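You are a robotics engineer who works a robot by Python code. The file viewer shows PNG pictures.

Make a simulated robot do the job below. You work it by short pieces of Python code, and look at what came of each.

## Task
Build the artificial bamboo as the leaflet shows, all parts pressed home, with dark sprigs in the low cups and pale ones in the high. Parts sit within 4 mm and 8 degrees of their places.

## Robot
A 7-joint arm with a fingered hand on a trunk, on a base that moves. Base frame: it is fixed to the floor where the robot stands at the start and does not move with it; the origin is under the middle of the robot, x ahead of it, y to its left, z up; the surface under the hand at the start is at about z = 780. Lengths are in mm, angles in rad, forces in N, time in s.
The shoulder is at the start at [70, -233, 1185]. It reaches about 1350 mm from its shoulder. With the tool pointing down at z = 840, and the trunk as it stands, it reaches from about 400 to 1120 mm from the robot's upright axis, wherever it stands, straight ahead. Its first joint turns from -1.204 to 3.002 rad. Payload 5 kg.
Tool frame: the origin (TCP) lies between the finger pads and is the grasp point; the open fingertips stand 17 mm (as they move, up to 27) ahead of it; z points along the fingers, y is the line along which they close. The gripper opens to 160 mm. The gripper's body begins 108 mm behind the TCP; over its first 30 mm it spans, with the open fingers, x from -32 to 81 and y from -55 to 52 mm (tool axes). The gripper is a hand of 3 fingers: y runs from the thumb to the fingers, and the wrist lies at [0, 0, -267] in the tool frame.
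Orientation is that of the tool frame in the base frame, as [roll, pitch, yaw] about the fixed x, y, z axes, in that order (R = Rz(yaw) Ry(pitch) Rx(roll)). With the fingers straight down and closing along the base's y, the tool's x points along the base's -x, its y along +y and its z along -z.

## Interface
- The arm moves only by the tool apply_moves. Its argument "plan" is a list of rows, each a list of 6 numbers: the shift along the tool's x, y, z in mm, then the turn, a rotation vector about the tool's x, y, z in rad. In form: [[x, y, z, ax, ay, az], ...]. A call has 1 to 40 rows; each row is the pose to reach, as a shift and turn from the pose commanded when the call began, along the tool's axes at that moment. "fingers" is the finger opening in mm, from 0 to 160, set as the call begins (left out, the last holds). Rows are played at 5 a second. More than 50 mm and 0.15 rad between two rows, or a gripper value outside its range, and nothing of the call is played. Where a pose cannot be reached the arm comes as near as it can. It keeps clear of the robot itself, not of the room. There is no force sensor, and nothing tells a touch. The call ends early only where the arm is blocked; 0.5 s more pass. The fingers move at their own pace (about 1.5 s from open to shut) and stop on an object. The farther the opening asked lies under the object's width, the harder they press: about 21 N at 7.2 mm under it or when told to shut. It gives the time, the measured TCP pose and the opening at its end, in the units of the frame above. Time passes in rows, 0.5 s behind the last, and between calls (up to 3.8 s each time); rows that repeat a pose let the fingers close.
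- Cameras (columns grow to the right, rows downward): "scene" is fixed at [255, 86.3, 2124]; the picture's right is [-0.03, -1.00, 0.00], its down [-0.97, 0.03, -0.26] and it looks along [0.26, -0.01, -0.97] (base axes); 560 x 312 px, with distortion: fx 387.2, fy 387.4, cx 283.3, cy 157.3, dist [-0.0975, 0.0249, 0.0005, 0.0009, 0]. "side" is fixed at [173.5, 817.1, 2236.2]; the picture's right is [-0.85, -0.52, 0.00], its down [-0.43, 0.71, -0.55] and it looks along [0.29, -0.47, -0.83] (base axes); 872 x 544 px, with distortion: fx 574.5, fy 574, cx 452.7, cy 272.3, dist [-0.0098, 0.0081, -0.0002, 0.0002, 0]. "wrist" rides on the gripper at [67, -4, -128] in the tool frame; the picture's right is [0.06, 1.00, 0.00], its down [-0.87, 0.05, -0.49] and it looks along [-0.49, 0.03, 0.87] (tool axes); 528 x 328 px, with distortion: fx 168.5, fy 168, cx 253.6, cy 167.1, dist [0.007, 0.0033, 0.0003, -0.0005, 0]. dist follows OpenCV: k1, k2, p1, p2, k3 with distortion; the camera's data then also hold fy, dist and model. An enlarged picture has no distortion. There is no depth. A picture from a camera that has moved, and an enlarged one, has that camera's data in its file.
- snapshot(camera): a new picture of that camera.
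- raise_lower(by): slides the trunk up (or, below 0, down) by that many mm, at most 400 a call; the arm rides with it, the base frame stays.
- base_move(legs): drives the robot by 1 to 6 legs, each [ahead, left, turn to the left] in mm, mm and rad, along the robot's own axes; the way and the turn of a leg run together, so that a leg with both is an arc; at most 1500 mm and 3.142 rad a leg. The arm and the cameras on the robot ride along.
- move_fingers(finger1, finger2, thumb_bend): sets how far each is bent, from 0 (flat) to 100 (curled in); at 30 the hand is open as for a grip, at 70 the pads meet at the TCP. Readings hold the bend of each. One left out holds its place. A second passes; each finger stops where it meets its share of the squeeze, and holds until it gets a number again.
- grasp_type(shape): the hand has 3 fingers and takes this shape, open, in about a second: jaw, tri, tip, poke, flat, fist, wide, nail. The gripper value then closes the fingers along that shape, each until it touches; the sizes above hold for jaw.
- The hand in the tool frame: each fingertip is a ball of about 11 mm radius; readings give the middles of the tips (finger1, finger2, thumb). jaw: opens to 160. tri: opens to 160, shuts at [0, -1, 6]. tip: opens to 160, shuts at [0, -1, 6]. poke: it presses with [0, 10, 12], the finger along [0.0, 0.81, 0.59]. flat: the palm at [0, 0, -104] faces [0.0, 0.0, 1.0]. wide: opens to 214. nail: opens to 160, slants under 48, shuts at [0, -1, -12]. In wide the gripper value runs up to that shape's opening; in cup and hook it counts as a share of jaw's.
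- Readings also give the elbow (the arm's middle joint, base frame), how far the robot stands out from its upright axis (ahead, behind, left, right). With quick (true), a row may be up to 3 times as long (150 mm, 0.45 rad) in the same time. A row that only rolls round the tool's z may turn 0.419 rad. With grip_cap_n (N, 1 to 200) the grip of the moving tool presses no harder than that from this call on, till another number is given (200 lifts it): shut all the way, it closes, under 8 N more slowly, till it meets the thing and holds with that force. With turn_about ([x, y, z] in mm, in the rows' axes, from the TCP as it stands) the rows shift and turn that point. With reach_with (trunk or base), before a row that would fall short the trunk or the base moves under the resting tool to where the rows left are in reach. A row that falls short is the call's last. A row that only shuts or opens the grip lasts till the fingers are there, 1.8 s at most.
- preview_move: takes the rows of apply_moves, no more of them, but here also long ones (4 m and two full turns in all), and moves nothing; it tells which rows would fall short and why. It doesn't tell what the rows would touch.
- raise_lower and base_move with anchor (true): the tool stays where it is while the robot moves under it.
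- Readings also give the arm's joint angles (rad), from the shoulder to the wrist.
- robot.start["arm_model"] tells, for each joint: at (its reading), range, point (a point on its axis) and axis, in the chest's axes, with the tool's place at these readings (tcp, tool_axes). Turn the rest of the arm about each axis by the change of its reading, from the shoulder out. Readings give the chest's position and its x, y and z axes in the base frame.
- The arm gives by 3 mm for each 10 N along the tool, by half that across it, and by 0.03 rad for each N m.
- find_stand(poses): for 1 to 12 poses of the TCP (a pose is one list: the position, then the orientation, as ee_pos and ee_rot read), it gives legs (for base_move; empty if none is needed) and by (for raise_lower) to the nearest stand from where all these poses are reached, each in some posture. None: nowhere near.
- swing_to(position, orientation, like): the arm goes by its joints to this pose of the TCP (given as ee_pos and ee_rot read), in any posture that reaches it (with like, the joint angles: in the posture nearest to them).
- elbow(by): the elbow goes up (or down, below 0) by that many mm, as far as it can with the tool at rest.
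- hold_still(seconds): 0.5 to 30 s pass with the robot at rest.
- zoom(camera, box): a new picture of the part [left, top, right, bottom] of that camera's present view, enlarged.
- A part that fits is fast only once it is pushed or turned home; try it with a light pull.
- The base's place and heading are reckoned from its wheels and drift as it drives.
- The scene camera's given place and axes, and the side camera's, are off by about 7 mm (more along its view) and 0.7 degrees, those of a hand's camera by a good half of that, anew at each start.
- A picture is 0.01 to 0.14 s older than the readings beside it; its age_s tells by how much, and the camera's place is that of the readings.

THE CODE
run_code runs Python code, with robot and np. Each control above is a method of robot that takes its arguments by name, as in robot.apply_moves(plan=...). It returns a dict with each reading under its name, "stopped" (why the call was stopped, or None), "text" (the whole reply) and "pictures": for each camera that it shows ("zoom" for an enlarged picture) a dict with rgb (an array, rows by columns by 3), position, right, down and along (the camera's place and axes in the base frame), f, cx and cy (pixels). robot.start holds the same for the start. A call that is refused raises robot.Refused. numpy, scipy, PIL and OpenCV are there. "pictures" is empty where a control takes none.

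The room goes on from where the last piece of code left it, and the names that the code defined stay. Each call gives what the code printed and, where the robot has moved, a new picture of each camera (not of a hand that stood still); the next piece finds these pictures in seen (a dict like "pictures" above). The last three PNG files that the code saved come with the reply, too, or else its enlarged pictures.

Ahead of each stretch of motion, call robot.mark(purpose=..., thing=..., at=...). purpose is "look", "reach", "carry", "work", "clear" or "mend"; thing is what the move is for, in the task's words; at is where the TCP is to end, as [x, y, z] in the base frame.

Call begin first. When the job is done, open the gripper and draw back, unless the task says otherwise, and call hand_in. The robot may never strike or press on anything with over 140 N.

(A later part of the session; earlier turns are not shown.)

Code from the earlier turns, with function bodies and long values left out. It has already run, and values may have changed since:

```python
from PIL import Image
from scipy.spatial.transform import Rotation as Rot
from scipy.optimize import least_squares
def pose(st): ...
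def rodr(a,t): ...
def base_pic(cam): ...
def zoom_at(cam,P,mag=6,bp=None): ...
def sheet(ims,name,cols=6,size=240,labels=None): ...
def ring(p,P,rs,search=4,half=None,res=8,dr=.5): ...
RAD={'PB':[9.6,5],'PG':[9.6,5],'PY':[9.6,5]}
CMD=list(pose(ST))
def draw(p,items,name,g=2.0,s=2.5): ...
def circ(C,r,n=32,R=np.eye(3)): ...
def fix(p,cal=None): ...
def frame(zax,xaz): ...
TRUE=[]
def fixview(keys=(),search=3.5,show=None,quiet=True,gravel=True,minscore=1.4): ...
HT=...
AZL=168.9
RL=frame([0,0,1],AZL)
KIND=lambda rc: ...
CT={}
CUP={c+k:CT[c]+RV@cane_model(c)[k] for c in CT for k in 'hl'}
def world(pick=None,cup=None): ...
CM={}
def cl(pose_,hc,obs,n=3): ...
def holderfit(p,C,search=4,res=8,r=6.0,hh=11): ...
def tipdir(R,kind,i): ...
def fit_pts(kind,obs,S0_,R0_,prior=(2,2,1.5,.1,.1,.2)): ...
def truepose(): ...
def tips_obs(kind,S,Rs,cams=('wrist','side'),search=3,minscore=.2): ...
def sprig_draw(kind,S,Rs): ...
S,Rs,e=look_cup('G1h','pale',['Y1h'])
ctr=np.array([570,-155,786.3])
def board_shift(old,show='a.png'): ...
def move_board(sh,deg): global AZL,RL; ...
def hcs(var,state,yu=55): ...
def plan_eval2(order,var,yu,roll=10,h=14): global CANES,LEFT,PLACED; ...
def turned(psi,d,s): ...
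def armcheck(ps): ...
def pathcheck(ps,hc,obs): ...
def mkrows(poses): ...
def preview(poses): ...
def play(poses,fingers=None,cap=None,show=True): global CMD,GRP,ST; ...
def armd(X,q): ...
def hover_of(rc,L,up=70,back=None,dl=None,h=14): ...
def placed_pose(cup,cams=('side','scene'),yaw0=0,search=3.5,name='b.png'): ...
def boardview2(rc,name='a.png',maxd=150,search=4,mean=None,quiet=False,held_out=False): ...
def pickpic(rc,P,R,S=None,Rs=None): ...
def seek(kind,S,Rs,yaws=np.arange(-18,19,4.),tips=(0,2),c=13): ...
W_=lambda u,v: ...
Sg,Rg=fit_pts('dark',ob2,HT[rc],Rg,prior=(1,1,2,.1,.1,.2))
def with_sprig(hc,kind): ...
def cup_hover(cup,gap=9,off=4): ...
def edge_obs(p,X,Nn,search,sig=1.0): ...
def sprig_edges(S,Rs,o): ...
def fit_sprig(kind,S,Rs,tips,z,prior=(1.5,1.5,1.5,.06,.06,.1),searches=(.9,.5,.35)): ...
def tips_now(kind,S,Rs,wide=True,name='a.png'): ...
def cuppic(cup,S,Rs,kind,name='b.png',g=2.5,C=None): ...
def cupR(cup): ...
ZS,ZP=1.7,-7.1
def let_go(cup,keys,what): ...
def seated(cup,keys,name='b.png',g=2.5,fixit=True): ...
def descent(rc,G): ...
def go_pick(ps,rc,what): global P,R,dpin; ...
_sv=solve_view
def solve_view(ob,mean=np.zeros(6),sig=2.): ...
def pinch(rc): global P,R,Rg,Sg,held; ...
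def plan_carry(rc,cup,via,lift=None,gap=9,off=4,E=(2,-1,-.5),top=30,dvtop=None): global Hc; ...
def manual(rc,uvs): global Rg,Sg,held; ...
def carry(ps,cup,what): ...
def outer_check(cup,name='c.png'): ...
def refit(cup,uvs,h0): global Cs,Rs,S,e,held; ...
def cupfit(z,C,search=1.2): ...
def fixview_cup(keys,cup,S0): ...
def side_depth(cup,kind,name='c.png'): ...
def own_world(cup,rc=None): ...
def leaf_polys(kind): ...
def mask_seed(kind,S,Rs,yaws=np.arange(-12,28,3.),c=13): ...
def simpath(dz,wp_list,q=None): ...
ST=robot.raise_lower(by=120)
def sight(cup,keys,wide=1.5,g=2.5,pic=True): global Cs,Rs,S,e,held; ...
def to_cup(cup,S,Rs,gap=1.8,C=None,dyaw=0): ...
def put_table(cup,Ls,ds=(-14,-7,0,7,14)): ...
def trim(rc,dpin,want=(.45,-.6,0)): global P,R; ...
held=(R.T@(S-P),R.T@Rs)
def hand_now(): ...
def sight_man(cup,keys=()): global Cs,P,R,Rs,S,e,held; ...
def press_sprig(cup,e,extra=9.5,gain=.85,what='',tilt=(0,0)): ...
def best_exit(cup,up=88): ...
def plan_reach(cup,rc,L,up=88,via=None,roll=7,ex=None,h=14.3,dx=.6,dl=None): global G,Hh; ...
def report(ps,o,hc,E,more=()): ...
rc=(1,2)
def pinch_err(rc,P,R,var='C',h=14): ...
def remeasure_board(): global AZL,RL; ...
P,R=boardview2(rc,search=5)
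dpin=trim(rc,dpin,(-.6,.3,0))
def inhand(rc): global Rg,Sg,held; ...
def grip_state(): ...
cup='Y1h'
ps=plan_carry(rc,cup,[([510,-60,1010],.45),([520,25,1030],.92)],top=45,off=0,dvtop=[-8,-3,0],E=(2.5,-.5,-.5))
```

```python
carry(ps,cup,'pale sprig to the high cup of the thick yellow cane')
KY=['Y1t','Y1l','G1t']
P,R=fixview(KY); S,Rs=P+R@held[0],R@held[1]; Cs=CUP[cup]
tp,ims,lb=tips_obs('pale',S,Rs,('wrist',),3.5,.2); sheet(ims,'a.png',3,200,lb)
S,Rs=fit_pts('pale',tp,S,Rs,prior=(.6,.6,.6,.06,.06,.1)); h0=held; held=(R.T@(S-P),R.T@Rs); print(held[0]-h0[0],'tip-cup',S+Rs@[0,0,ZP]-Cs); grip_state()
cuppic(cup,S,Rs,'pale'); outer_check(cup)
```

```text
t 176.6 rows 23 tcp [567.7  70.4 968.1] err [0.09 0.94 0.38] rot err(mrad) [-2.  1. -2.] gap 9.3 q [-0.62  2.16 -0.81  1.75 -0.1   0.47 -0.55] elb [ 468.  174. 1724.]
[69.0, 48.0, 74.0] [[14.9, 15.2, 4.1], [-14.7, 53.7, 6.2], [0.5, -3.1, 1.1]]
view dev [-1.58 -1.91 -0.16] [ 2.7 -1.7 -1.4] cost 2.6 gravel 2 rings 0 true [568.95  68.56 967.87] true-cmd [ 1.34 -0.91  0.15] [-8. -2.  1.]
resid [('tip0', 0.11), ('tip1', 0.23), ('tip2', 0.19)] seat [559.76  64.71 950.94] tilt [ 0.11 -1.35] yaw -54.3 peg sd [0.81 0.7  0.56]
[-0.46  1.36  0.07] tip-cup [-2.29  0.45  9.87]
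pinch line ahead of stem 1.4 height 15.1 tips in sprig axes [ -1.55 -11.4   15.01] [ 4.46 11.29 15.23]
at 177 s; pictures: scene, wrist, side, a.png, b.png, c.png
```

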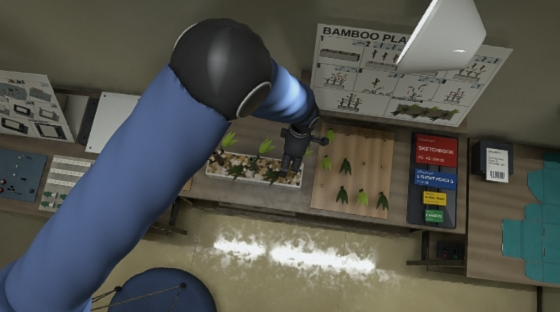

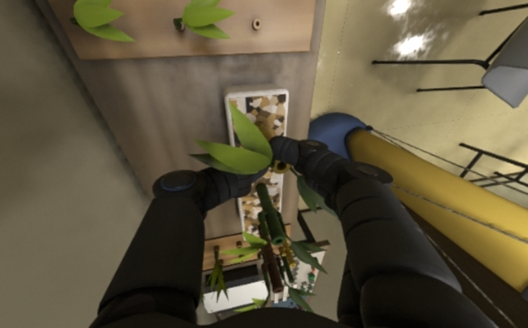

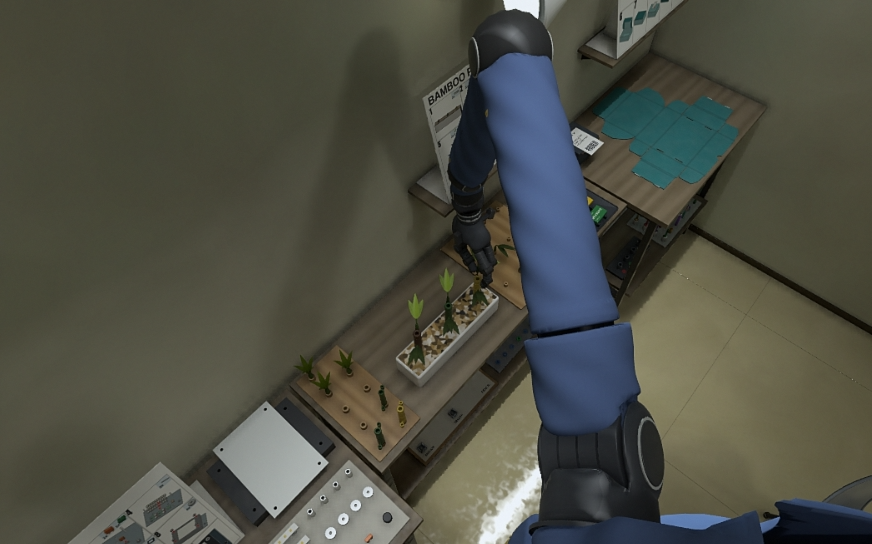

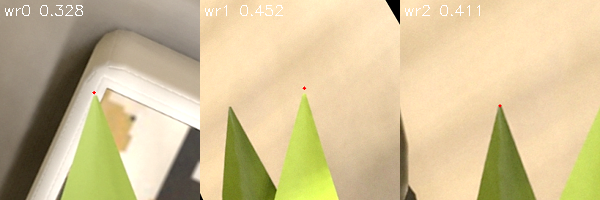

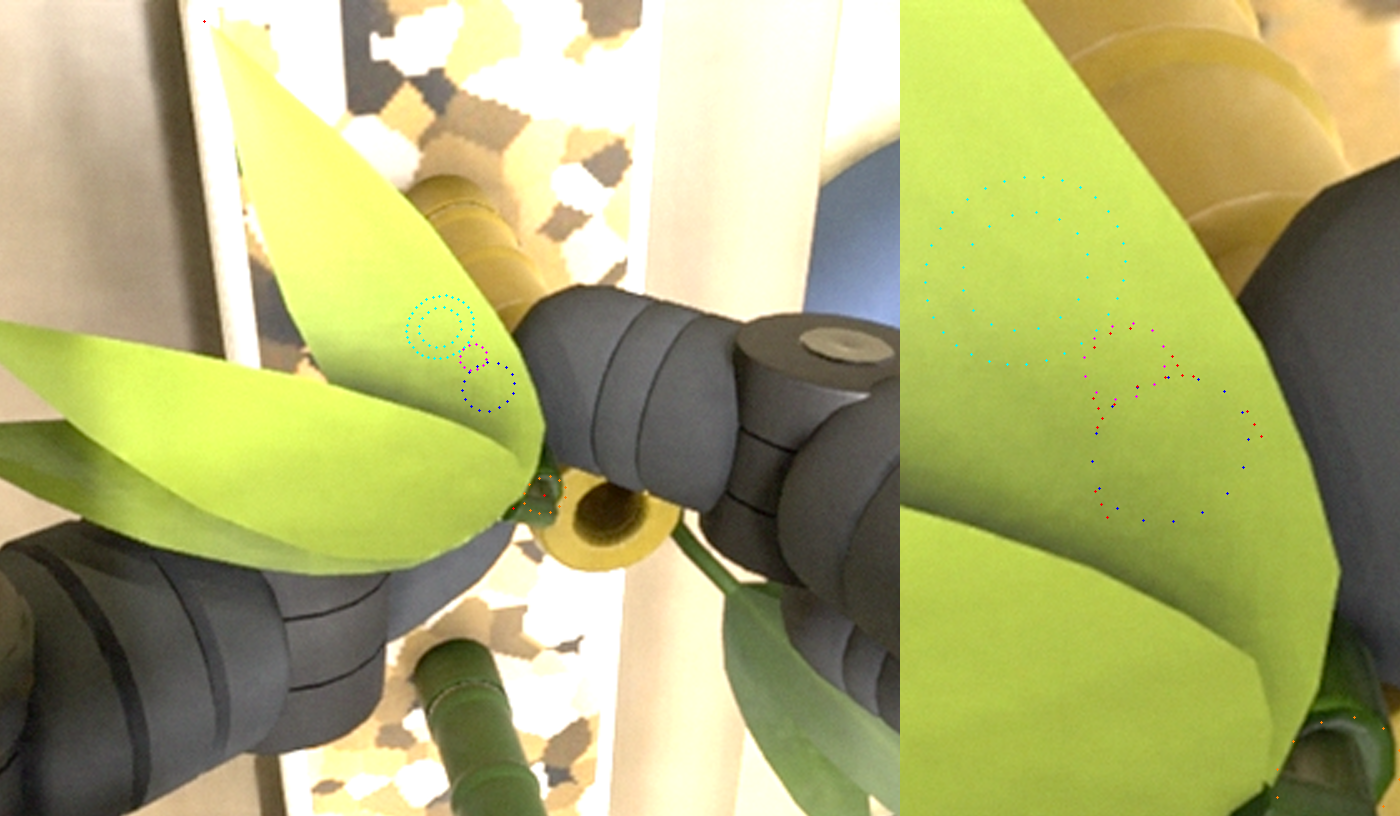

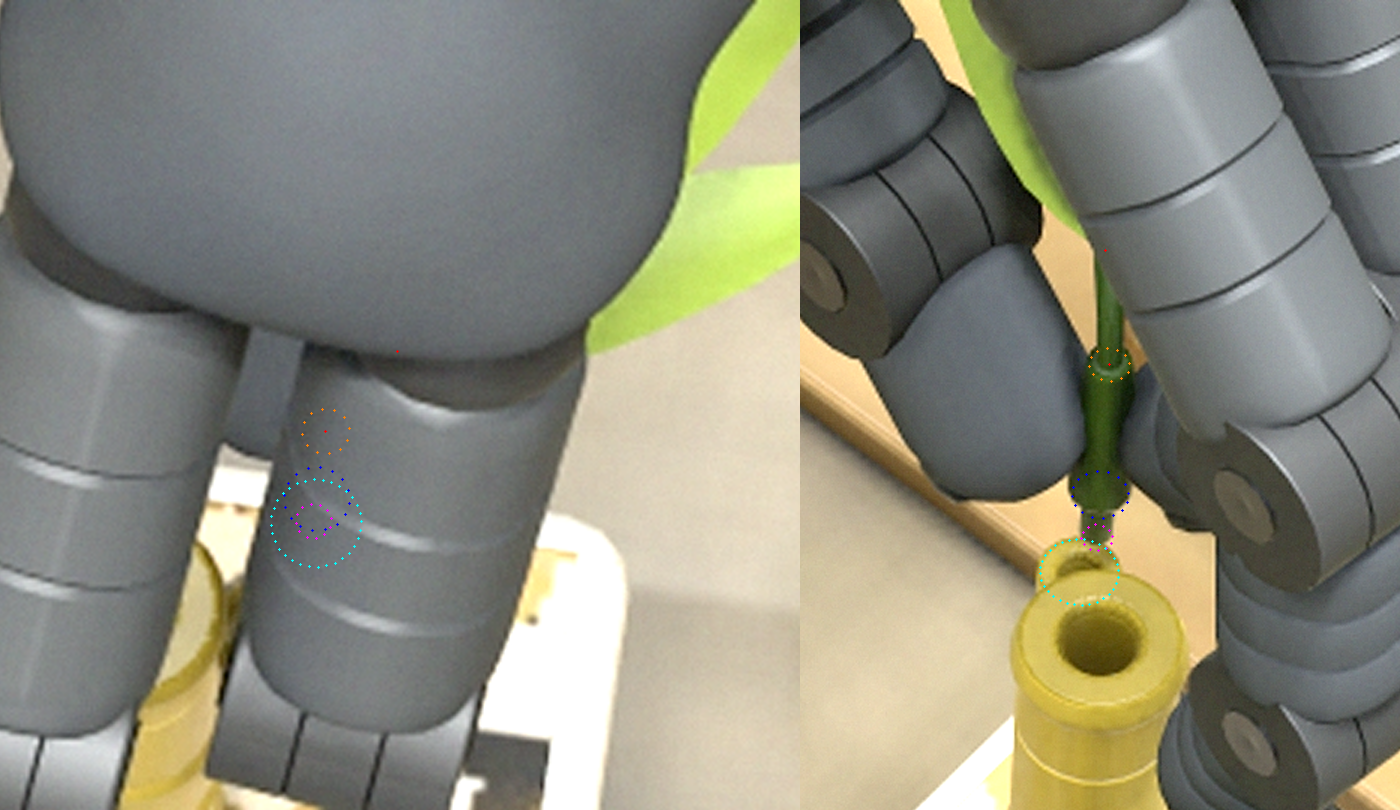

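```python
def more_gravel():
    pass
def fixview2(keys=(),holders=((0,0),(1,0),(2,0)),minscore=1.0,name='a.png'):
    P,R=fixview(keys,minscore=minscore,quiet=False); ob=list(fixview.ob); bw=base_pic('wrist'); ims=[];lb=[]
    for k,p,uv,X,s in ob:
        if k in RAD: ims.append(ring(p,X,RAD[k],1.5)[2]); lb.append(k)
    for k in holders:
        if (HT[k]-fix(bw)['position'])@fix(bw)['along']<40: continue
        p=zoom_at('wrist',HT[k],6,bw)
        if p is None: continue
        Q,uv,v=holderfit(p,HT[k],3); ims.append(v); lb.append(f'{k}'); print(k,Q-HT[k],holderfit.last)
        if holderfit.last[0]>.4 and holderfit.last[1]>.15: ob.append((k,p,uv,HT[k],.35))
    if name and ims: sheet(ims,name,7,190,lb)
    s=_sv(ob,np.zeros(6),1.6); P,R=truepose(); TRUE.append((CMD[0].copy(),CMD[1].copy(),P,R,pose(ST)[0])); print(' all: dev',s.x[:3],(1000*s.x[3:]).round(1),'cost',round(s.cost,1),'n',len(ob),'true-cmd',P-CMD[0]); return P,R
def sight_side(cup,keys,search=2.,**k):
    global held,S,Rs,Cs,e,P,R
    P,R=fixview2(keys,**k); S,Rs=P+R@held[0],R@held[1]
    tp,ims,lb=tips_obs('pale',S,Rs,('wrist',),search,.2); S,Rs=fit_pts('pale',tp,S,Rs,prior=(.6,.6,.6,.04,.04,.06))
    z=zoom_at('side',S+[0,0,4],20); Cs=cupfit(z,CUP[cup],.8); print('cup in side view',Cs-CUP[cup],cupfit.last)
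    S0=S.copy(); S,Rs=fit_sprig('pale',S,Rs,tp,z,prior=(1,1,1,.04,.04,.06),searches=(.8,.5,.4)); h0=held; held=(R.T@(S-P),R.T@Rs); e=S+Rs@[0,0,ZP]-Cs
    print('side edges moved it',S-S0,'held changed',held[0]-h0[0],'tip-cup',e); grip_state()
    a=draw(z,[(sprig_edges(S,Rs,fix(z)['position'])[0],(255,0,0)),(circ(Cs,4.9),(0,255,255)),(circ(Cs,2.9,16),(0,255,255)),(circ(S+Rs@[0,0,28],2.3,12,Rs),(255,128,0))],None,3,3)[400:1216,1008:1608]
    q=zoom_at('wrist',S+Rs@[10,0,25],3); b=draw(q,sprig_draw('pale',S,Rs)+[(circ(CT[cup[:2]],9.2),(0,255,255)),(circ(CT[cup[:2]],5),(0,255,255))],None,2.5,2.5)[:816,250:1050]
    Image.fromarray(np.hstack([b,a])).save('b.png')
sight_side(cup,['Y1t','G1t','B1t'])
```

```text
Y1t [-1.4  3.8  0. ] (array([9.1, 4.7]), np.float64(1.17))
G1t [ 3.8 -3.1  0. ] (array([9.1, 4.7]), np.float64(0.54))
B1t [ 3.9  -0.95  0.  ] (array([9.4, 4.9]), np.float64(0.76))
view dev [-1.5 -2.3  0. ] [ 1.5 -1.9 -1.3] cost 2.7 gravel 2 rings 1 true [568.84  68.49 967.63] true-cmd [ 1.23 -0.97 -0.09] [-7. -3.  0.]
(0, 0) [-0.3  0.5  0. ] (0.82, 0.76)
(1, 0) [0.2 0.8 0. ] (0.42, 0.28)
(2, 0) [-3. -3.  0.] (0.08, 0.12)
 all: dev [-1.55 -1.94 -0.31] [ 2.7 -1.9 -1.4] cost 5.3 n 5 true-cmd [ 1.33 -1.02  0.26]
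resid [('tip0', 0.12), ('tip1', 0.14), ('tip2', 0.09)] seat [559.53  64.58 951.33] tilt [ 0.21 -1.41] yaw -54.3 peg sd [0.57 0.56 0.57]
cup in side view [0.   0.15 0.  ] (0.46, 0.28, 3)
tips [0.01, 0.14, 0.26] edges [-0.05 -0.03 -0.08 -0.03  0.01  0.03  0.01  0.06  0.13  0.12  0.07 -0.    0.05  0.19  0.09  0.05 -0.19 -0.16 -0.17 -0.03] tilt [-0.01 -1.94] yaw -54.5 peg sd [0.23 0.44 0.67]
side edges moved it [0.28 0.39 1.01] held changed [-0.43  0.29 -1.25] tip-cup [-2.23  0.64 11.28]
pinch line ahead of stem 1.7 height 13.8 tips in sprig axes [ -1.31 -11.58  13.79] [ 4.62 11.14 13.89]
at 177 s; pictures: a.png, b.png
```

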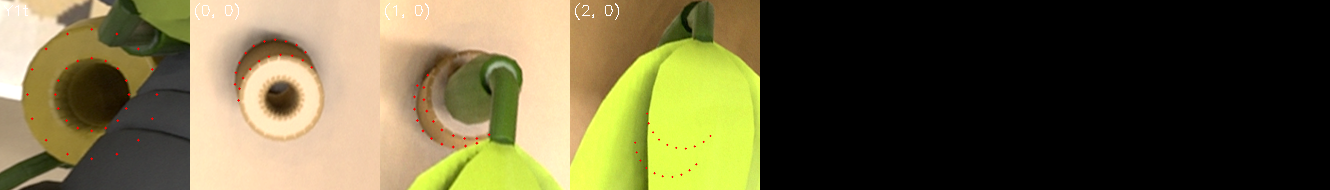

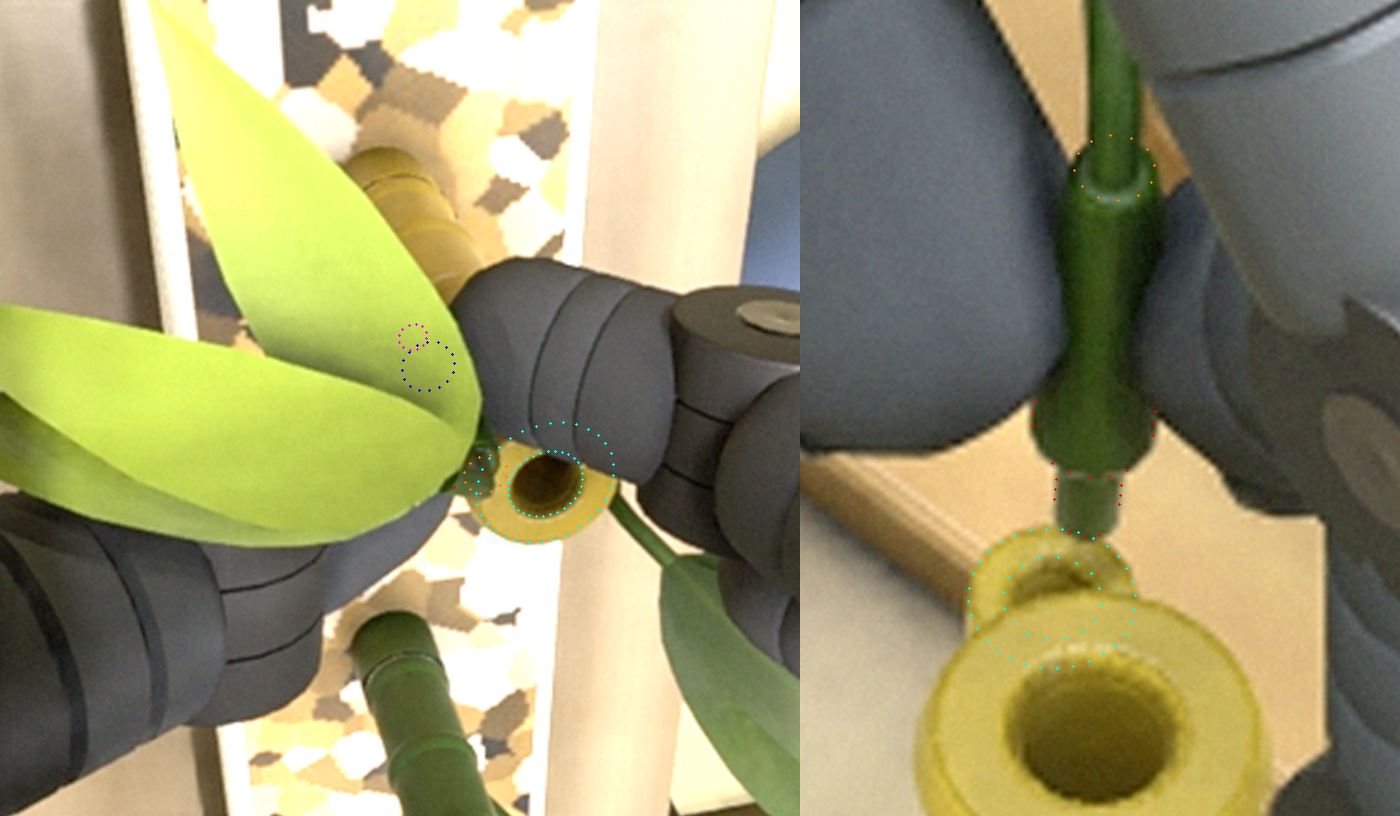

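```python
to_cup(cup,S,Rs,gap=2.6,C=Cs,dyaw=1)
sight_side(cup,['Y1t'],search=1.5); print(cl((P,R),hand_now(),world(None,cup)))
```

```text
t 177.3 rows 2 tcp [570.2  69.3 960.4] err [ 0.32 -0.21  1.48] rot err(mrad) [-4.  0.  1.] gap 9.3 q [-0.65  2.16 -0.78  1.75 -0.13  0.43 -0.53] elb [ 477.  174. 1715.]
Y1t [-0.1 -0.1  0. ] (array([9. , 4.7]), np.float64(1.51))
view dev [-2.76 -1.37 -0.89] [ 0.3 -2.5 -1.3] cost 4.2 gravel 5 rings 1 true [571.04  67.46 958.96] true-cmd [ 1.16 -2.05  0.05] [-8. -2.  2.]
(0, 0) [-0.5  0.6  0. ] (0.84, 0.78)
(1, 0) [0. 1. 0.] (0.42, 0.33)
(2, 0) [-1.7 -3.   0. ] (0.12, -0.01)
 all: dev [-2.79 -1.03 -1.28] [ 1.5 -2.6 -1.8] cost 8.0 n 8 true-cmd [ 1.25 -2.14  0.45]
resid [('tip0', 0.05), ('tip1', 0.07), ('tip2', 0.08)] seat [561.68  63.59 943.92] tilt [-0.08 -0.84] yaw -54.8 peg sd [0.58 0.55 0.5 ]
cup in side view [ 0.05 -0.05  0.  ] (0.55, 0.28, 2)
tips [0.14, 0.1, 0.06] edges [ 0.02 -0.06 -0.01 -0.16 -0.04  0.02  0.02  0.26  0.29  0.14  0.03  0.02  0.2   0.04  0.12 -0.13 -0.39 -0.    0.02 -0.04] tilt [ 0.2  -1.28] yaw -54.9 peg sd [0.22 0.41 0.62]
side edges moved it [-0.13  0.55  0.45] held changed [-0.57  0.67 -0.38] tip-cup [-0.56 -0.08  3.3 ]
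pinch line ahead of stem 2.5 height 13.6 tips in sprig axes [ -0.45 -12.78  13.91] [ 5.15 11.21 13.38]
[('Y1', 8.4, 'f1t'), ('Y1l', 9.6, 'f2t'), ('shelf', 12.4, 'palm')]
at 177 s; pictures: scene, wrist, side, a.png, b.png
```

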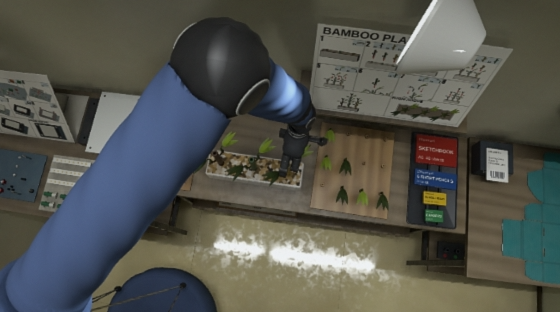

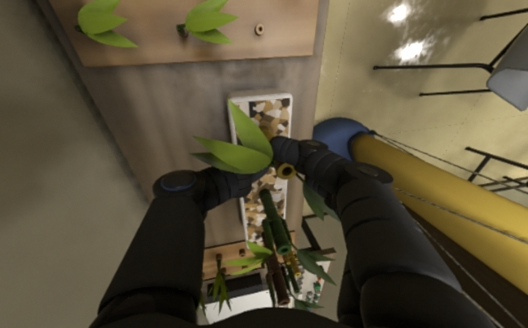

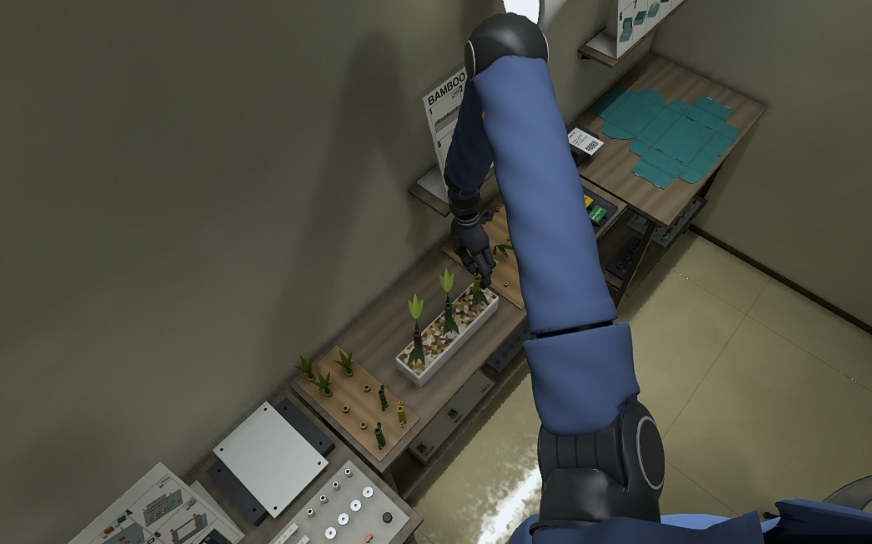

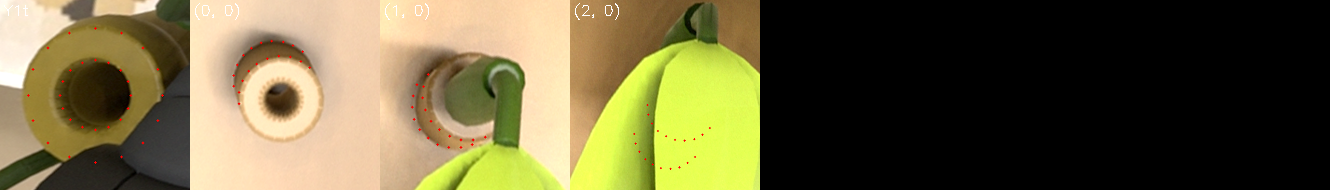

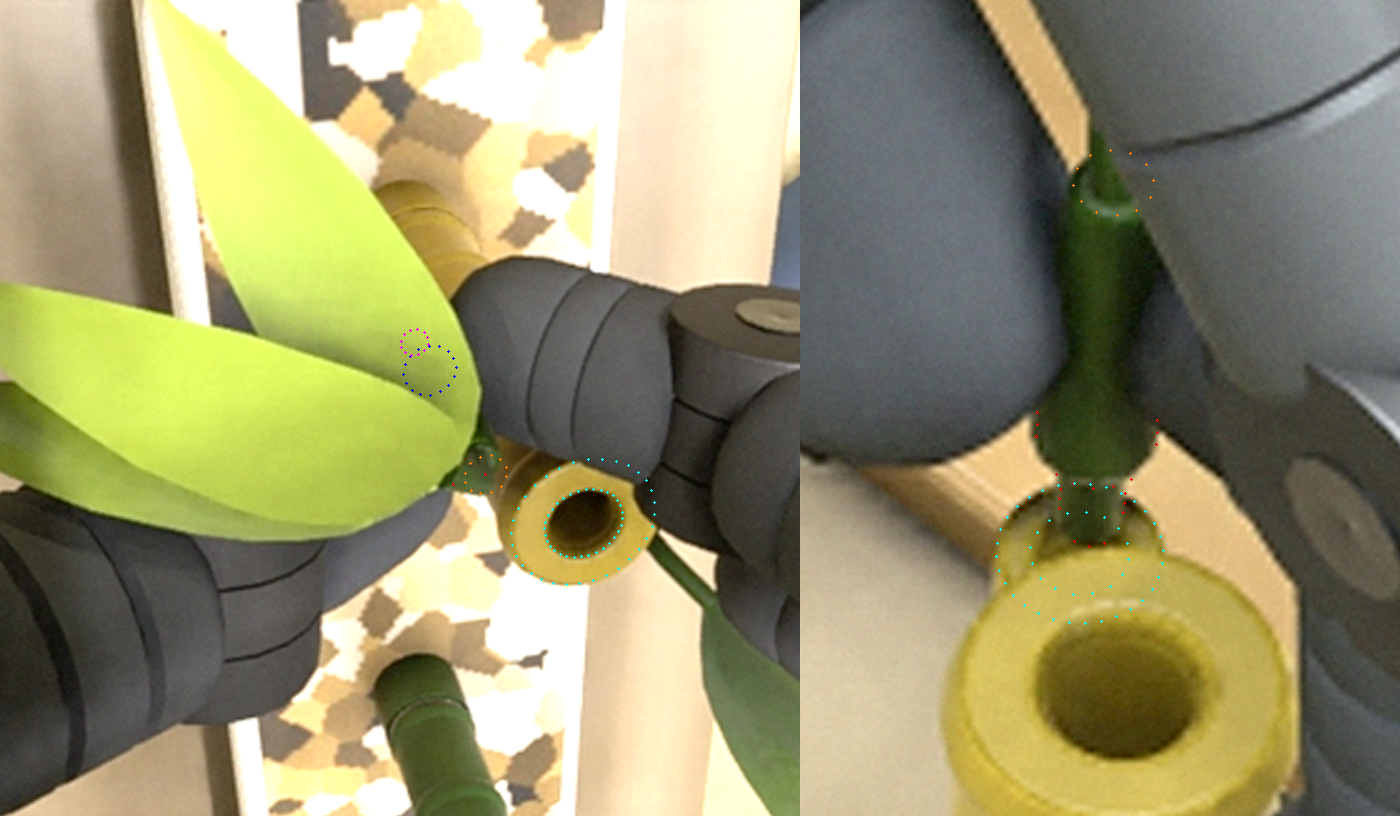

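```python
zt=zoom_at('wrist',S+Rs@[2,0,30],12); hA=(np.array([7.17,4.59,17.71]),held[1]); SA=P+R@hA[0]
A=[]
for S_ in (S,SA):
    it=[(circ(S_+Rs@[0,0,28],2.3,24,Rs),(255,128,0)),([S_+Rs@[0,0,28],S_+Rs@CM['pale']['base']],(255,0,0)),(circ(S_+Rs@[0,0,20],3.5,24,Rs),(0,255,255))]
    A.append(draw(zt,it,None,3.5,2.5)[:816,310:1010])
Image.fromarray(np.hstack(A)).save('b.png'); print(SA+Rs@[0,0,ZP]-Cs)
```

```text
[-0.21 -1.22  1.51]
at 177 s; pictures: b.png
```

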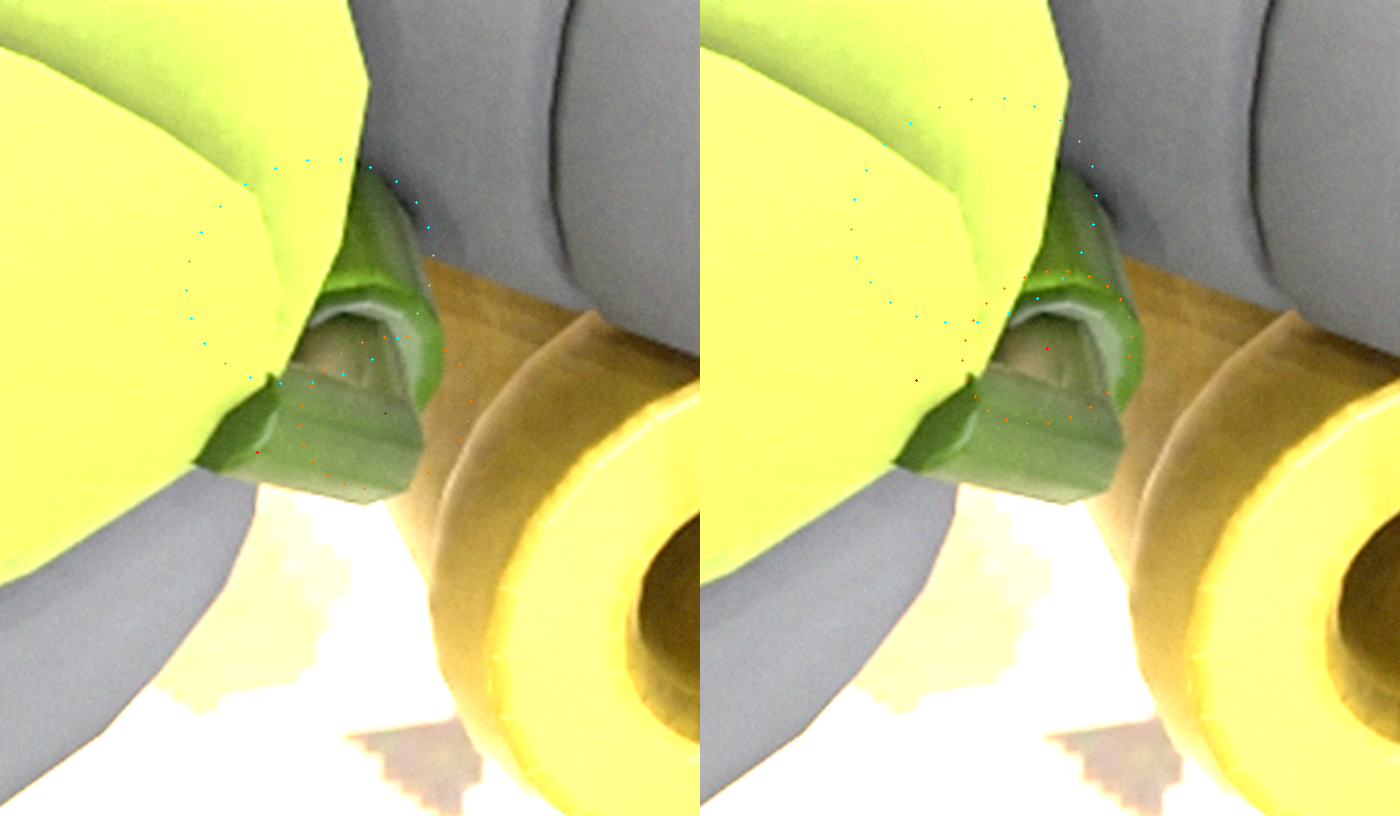

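```python
held=(.3*held[0]+.7*hA[0],held[1])
press_sprig(cup,np.array([-.3,-.75,2.2]),what='press the pale sprig home in the high cup',tilt=(.1,-.6))
P,R=fixview2(['Y1t'],name=None); Sp,Rp=seated(cup,[],name=None,fixit=False); S,Rs,Cs=Sp,Rp,CUP[cup]; outer_check(cup); print(cl((P,R),hand_now(),world(None,cup)))
```

```text
t 179.0 rows 7 tcp [570.9  70.2 944.3] err [ 1.33 -0.42  5.88] rot err(mrad) [-6.  3.  3.] gap 7.6 q [-0.68  2.13 -0.74  1.73 -0.14  0.42 -0.54] elb [ 477.  174. 1703.]
[68.0, 48.0, 76.0] [[14.8, 15.8, 3.0], [-14.8, 54.9, 5.9], [-1.0, -0.2, -0.8]]
Y1t [ 0.1 -0.1  0. ] (array([9. , 4.6]), np.float64(1.66))
view dev [-1.06 -1.29 -0.31] [ 3.1 -2.6 -2.6] cost 4.0 gravel 5 rings 1 true [571.94  69.63 943.16] true-cmd [ 2.36 -0.99  4.75] [-11.  -1.   5.]
(0, 0) [-0.3  0.7  0. ] (0.82, 0.76)
(1, 0) [0.3 0.9 0. ] (0.44, 0.28)
(2, 0) [-2.2 -2.2  0. ] (0.14, -0.04)
 all: dev [-1.06 -0.96 -0.62] [ 4.3 -2.7 -2.8] cost 8.7 n 8 true-cmd [ 2.42 -1.04  5.09]
resid [('tip2', 0.02), ('pt', 0.05)] seat [562.    64.45 932.31] tilt [-2.16  1.56] yaw -58.1 peg sd [0.3  0.33 1.99]
shoulder over cup 0.03 lean toward leaf -2.5 hand past seat 5.02
[('Y1', 0.8, 'f1'), ('Y1l', 1.4, 'f2t'), ('shelf', 22.2, 'palm')]
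at 179 s; pictures: scene, wrist, side, a.png, c.png
```

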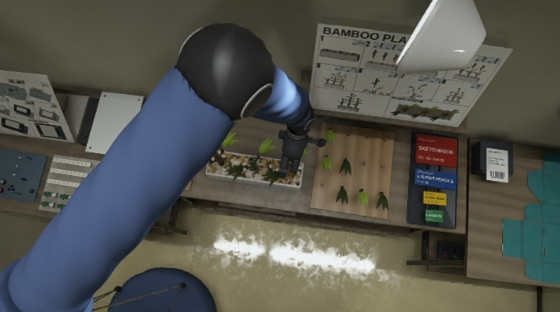

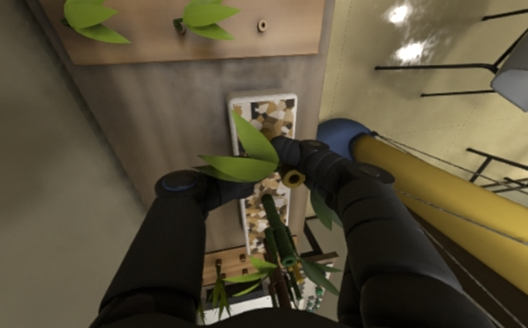

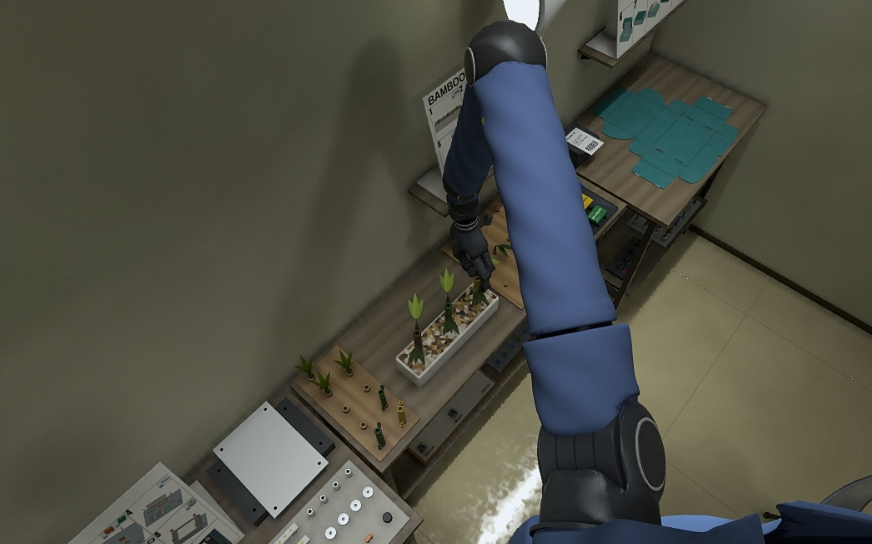

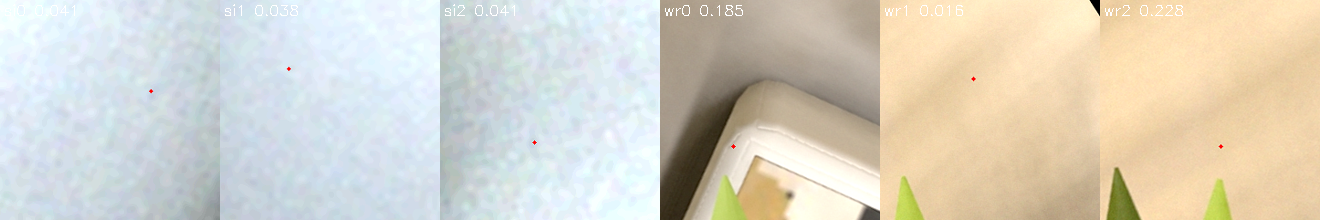

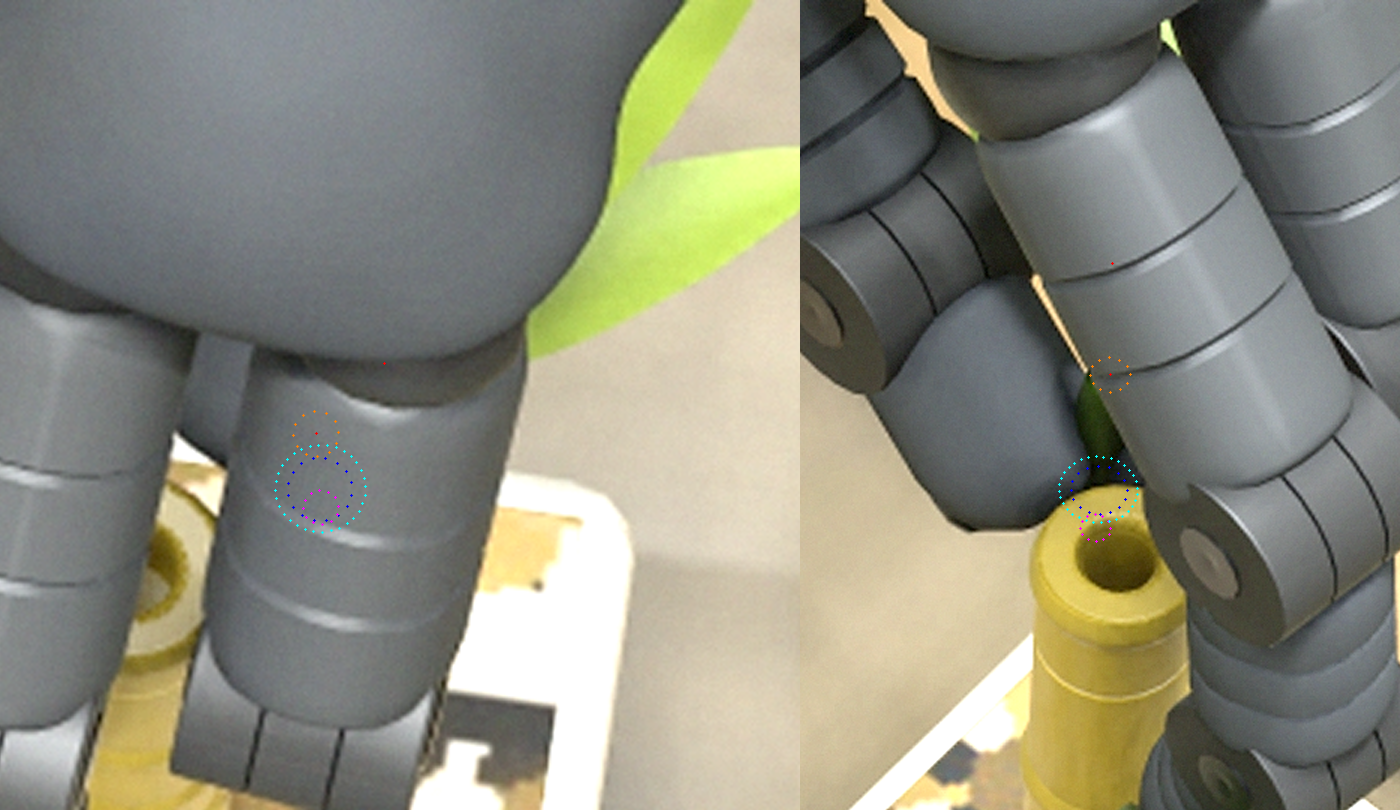

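```python
cup='Y1h'
P,R=fixview(['Y1t'])
S,Rs=P+R@held[0],R@held[1]
print('held S',S,'cup',CUP[cup], 'tilt',np.degrees(Rs[:2,2]))
S1=CUP[cup]-[0,0,ZS]; 
S1,R1=mask_seed('pale',S1,cupR(cup),yaws=np.arange(-18,18,3.))
print(S1,np.degrees(R1[:2,2]))
obs,ims,lb=tips_obs('pale',S1,R1,('wrist','side','scene'),4,.17)
sheet(ims,'a.png',5,260,lb)
q=zoom_at('wrist',S1+R1@[15,0,25],2.2)
a=draw(q,sprig_draw('pale',S1,R1)+[(circ(CUP[cup],4.6),(0,255,255))],'b.png',2.5,2.5)
q=zoom_at('side',S1+R1@[15,0,25],9)
a=draw(q,sprig_draw('pale',S1,R1)+[(circ(CUP[cup],4.6),(0,255,255))],'c.png',3,1.6)
```

```text
view dev [-1.04 -1.3  -0.29] [ 3.1 -2.6 -2.6] cost 4.0 gravel 5 rings 1 true [571.93  69.63 943.15] true-cmd [ 2.35 -0.99  4.73] [-11.  -1.   4.]
held S [562.58  65.55 926.92] cup [562.04  64.43 933.97] tilt [ 0.24 -1.17]
mask seed [ 3.9 -3.1 -3.2] -8.9
[562.77  63.72 932.31] [-3.23  3.12]
at 179 s; pictures: a.png, b.png, c.png
```

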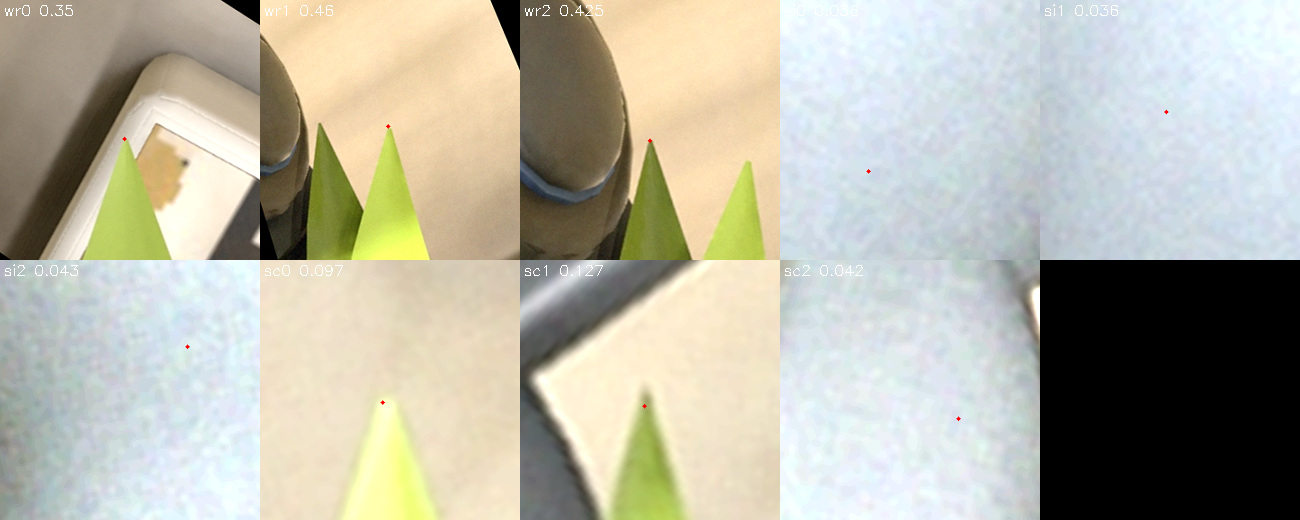

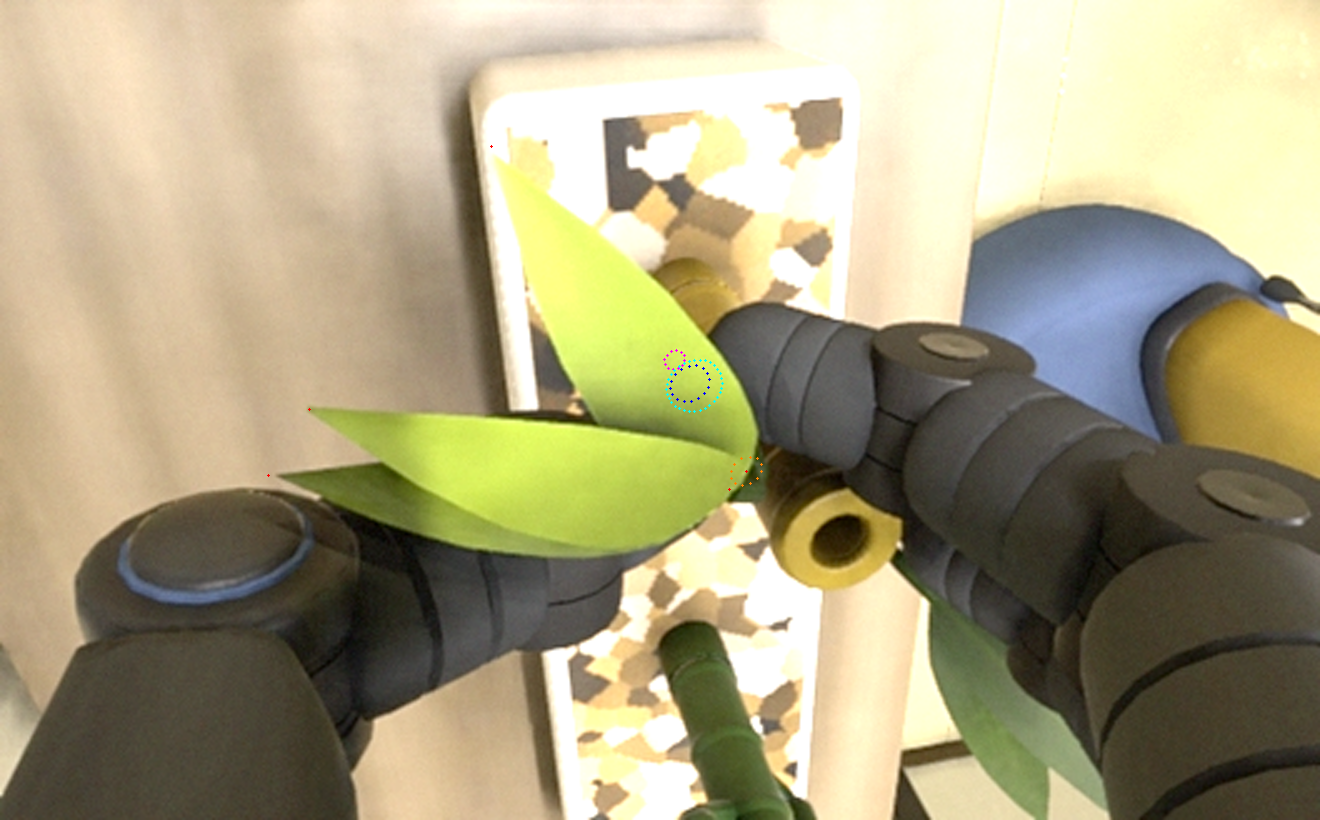

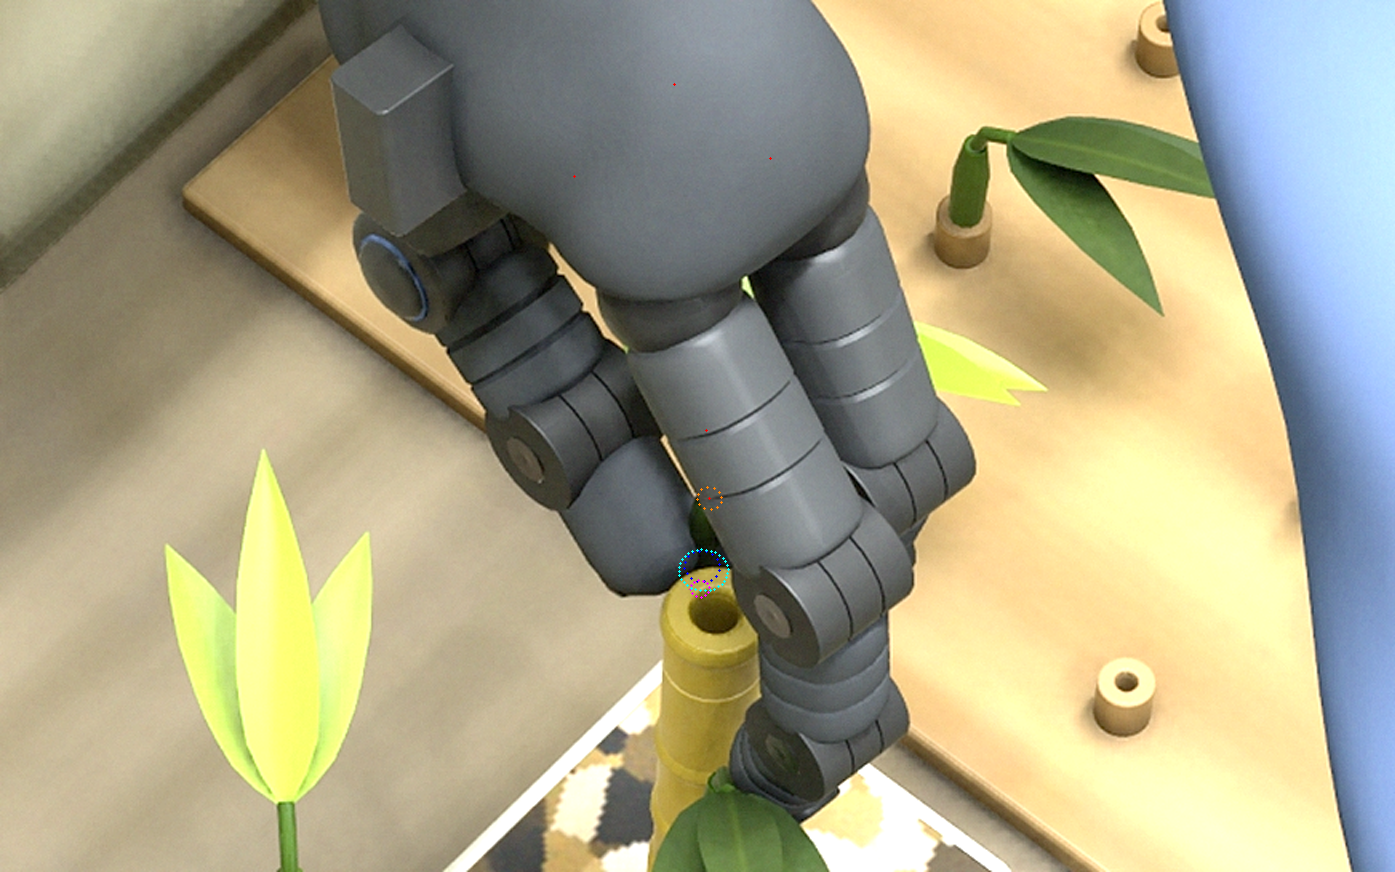

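```python
obs,ims,lb=tips_obs('pale',S1,R1,('wrist','scene'),3,.09)
print([o[0] for o in obs],lb)
ax=[((0,0,-2),(CUP[cup],np.array([0,0,1.])),.2)]
print('with axis'); Sa,Ra=fit_pts('pale',obs+ax,CUP[cup]-[0,0,ZS],R1,prior=(.5,.5,4,.2,.2,.3)); print(Sa-CUP[cup]+[0,0,ZS])
print('free'); Sb,Rb=fit_pts('pale',obs,CUP[cup]-[0,0,ZS],R1,prior=(3,3,4,.2,.2,.3)); print(Sb-CUP[cup]+[0,0,ZS], 'peg',Sb+Rb@[0,0,ZP]-CUP[cup])
for nm,(s_,r_) in dict(a=(Sa,Ra),b=(Sb,Rb)).items():
    hs=(R.T@(s_-P),R.T@r_); print(nm,'held now',hs[0],'was',held[0],np.degrees(Rot.from_matrix(hs[1]@held[1].T).as_rotvec()))
    t=[r_.T@(P+R@np.array(x)-s_) for x in ST['fingertips']]; print(np.round(t,1))
grip_state()
q=zoom_at('wrist',Sa+Ra@[2,0,25],7)
a=draw(q,sprig_draw('pale',Sa,Ra),None,3,2.5)
q2=zoom_at('side',Sa+Ra@[0,0,10],30)
b=draw(q2,sprig_draw('pale',Sa,Ra)+[(circ(CUP[cup],4.9),(0,255,255))],'c.png',5,1.6)
Image.fromarray(a).save('b.png')
q3=zoom_at('scene',Sa+Ra@[10,0,20],12)
draw(q3,sprig_draw('pale',Sa,Ra)+[(circ(CUP[cup],4.9),(0,255,255))],'a.png',1.5,2.4);
```

```text
['tip0', 'tip1', 'tip2', 'tip0', 'tip1'] ['wr0 0.348', 'wr1 0.461', 'wr2 0.424', 'sc0 0.11', 'sc1 0.136', 'sc2 0.038']
with axis
resid [('tip0', 0.25), ('tip1', 0.62), ('tip2', 0.21), ('tip0', 0.19), ('tip1', 0.44), ('pt', 0.09)] seat [561.88  64.58 931.59] tilt [-2.53  2.81] yaw -51.6 peg sd [0.23 0.22 0.64]
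[-0.16  0.16 -0.68]
free
resid [('tip0', 0.09), ('tip1', 0.12), ('tip2', 0.02), ('tip0', 0.4), ('tip1', 0.75)] seat [560.69  66.05 933.09] tilt [-1.35  1.43] yaw -51.5 peg sd [0.81 0.81 0.82]
[-1.35  1.63  0.82] peg [-1.18  1.45 -7.97]
a held now [ 7.94  6.05 12.66] was [ 6.87  4.88 17.22] [ 3.76  3.56 -2.7 ]
[[ -1.9 -10.2  11.3]
 [-50.4  -7.8  18.6]
 [  2.8  12.1  12.1]]
b held now [ 6.87  7.85 11.46] was [ 6.87  4.88 17.22] [ 2.26  2.57 -2.92]
[[ -0.4 -10.2   9.6]
 [-49.2  -7.8  15.4]
 [  4.3  12.1  10.6]]
pinch line ahead of stem -0.3 height 16.4 tips in sprig axes [ -1.97 -11.41  15.82] [ 1.38 11.12 16.94]
at 179 s; pictures: c.png, b.png, a.png
```

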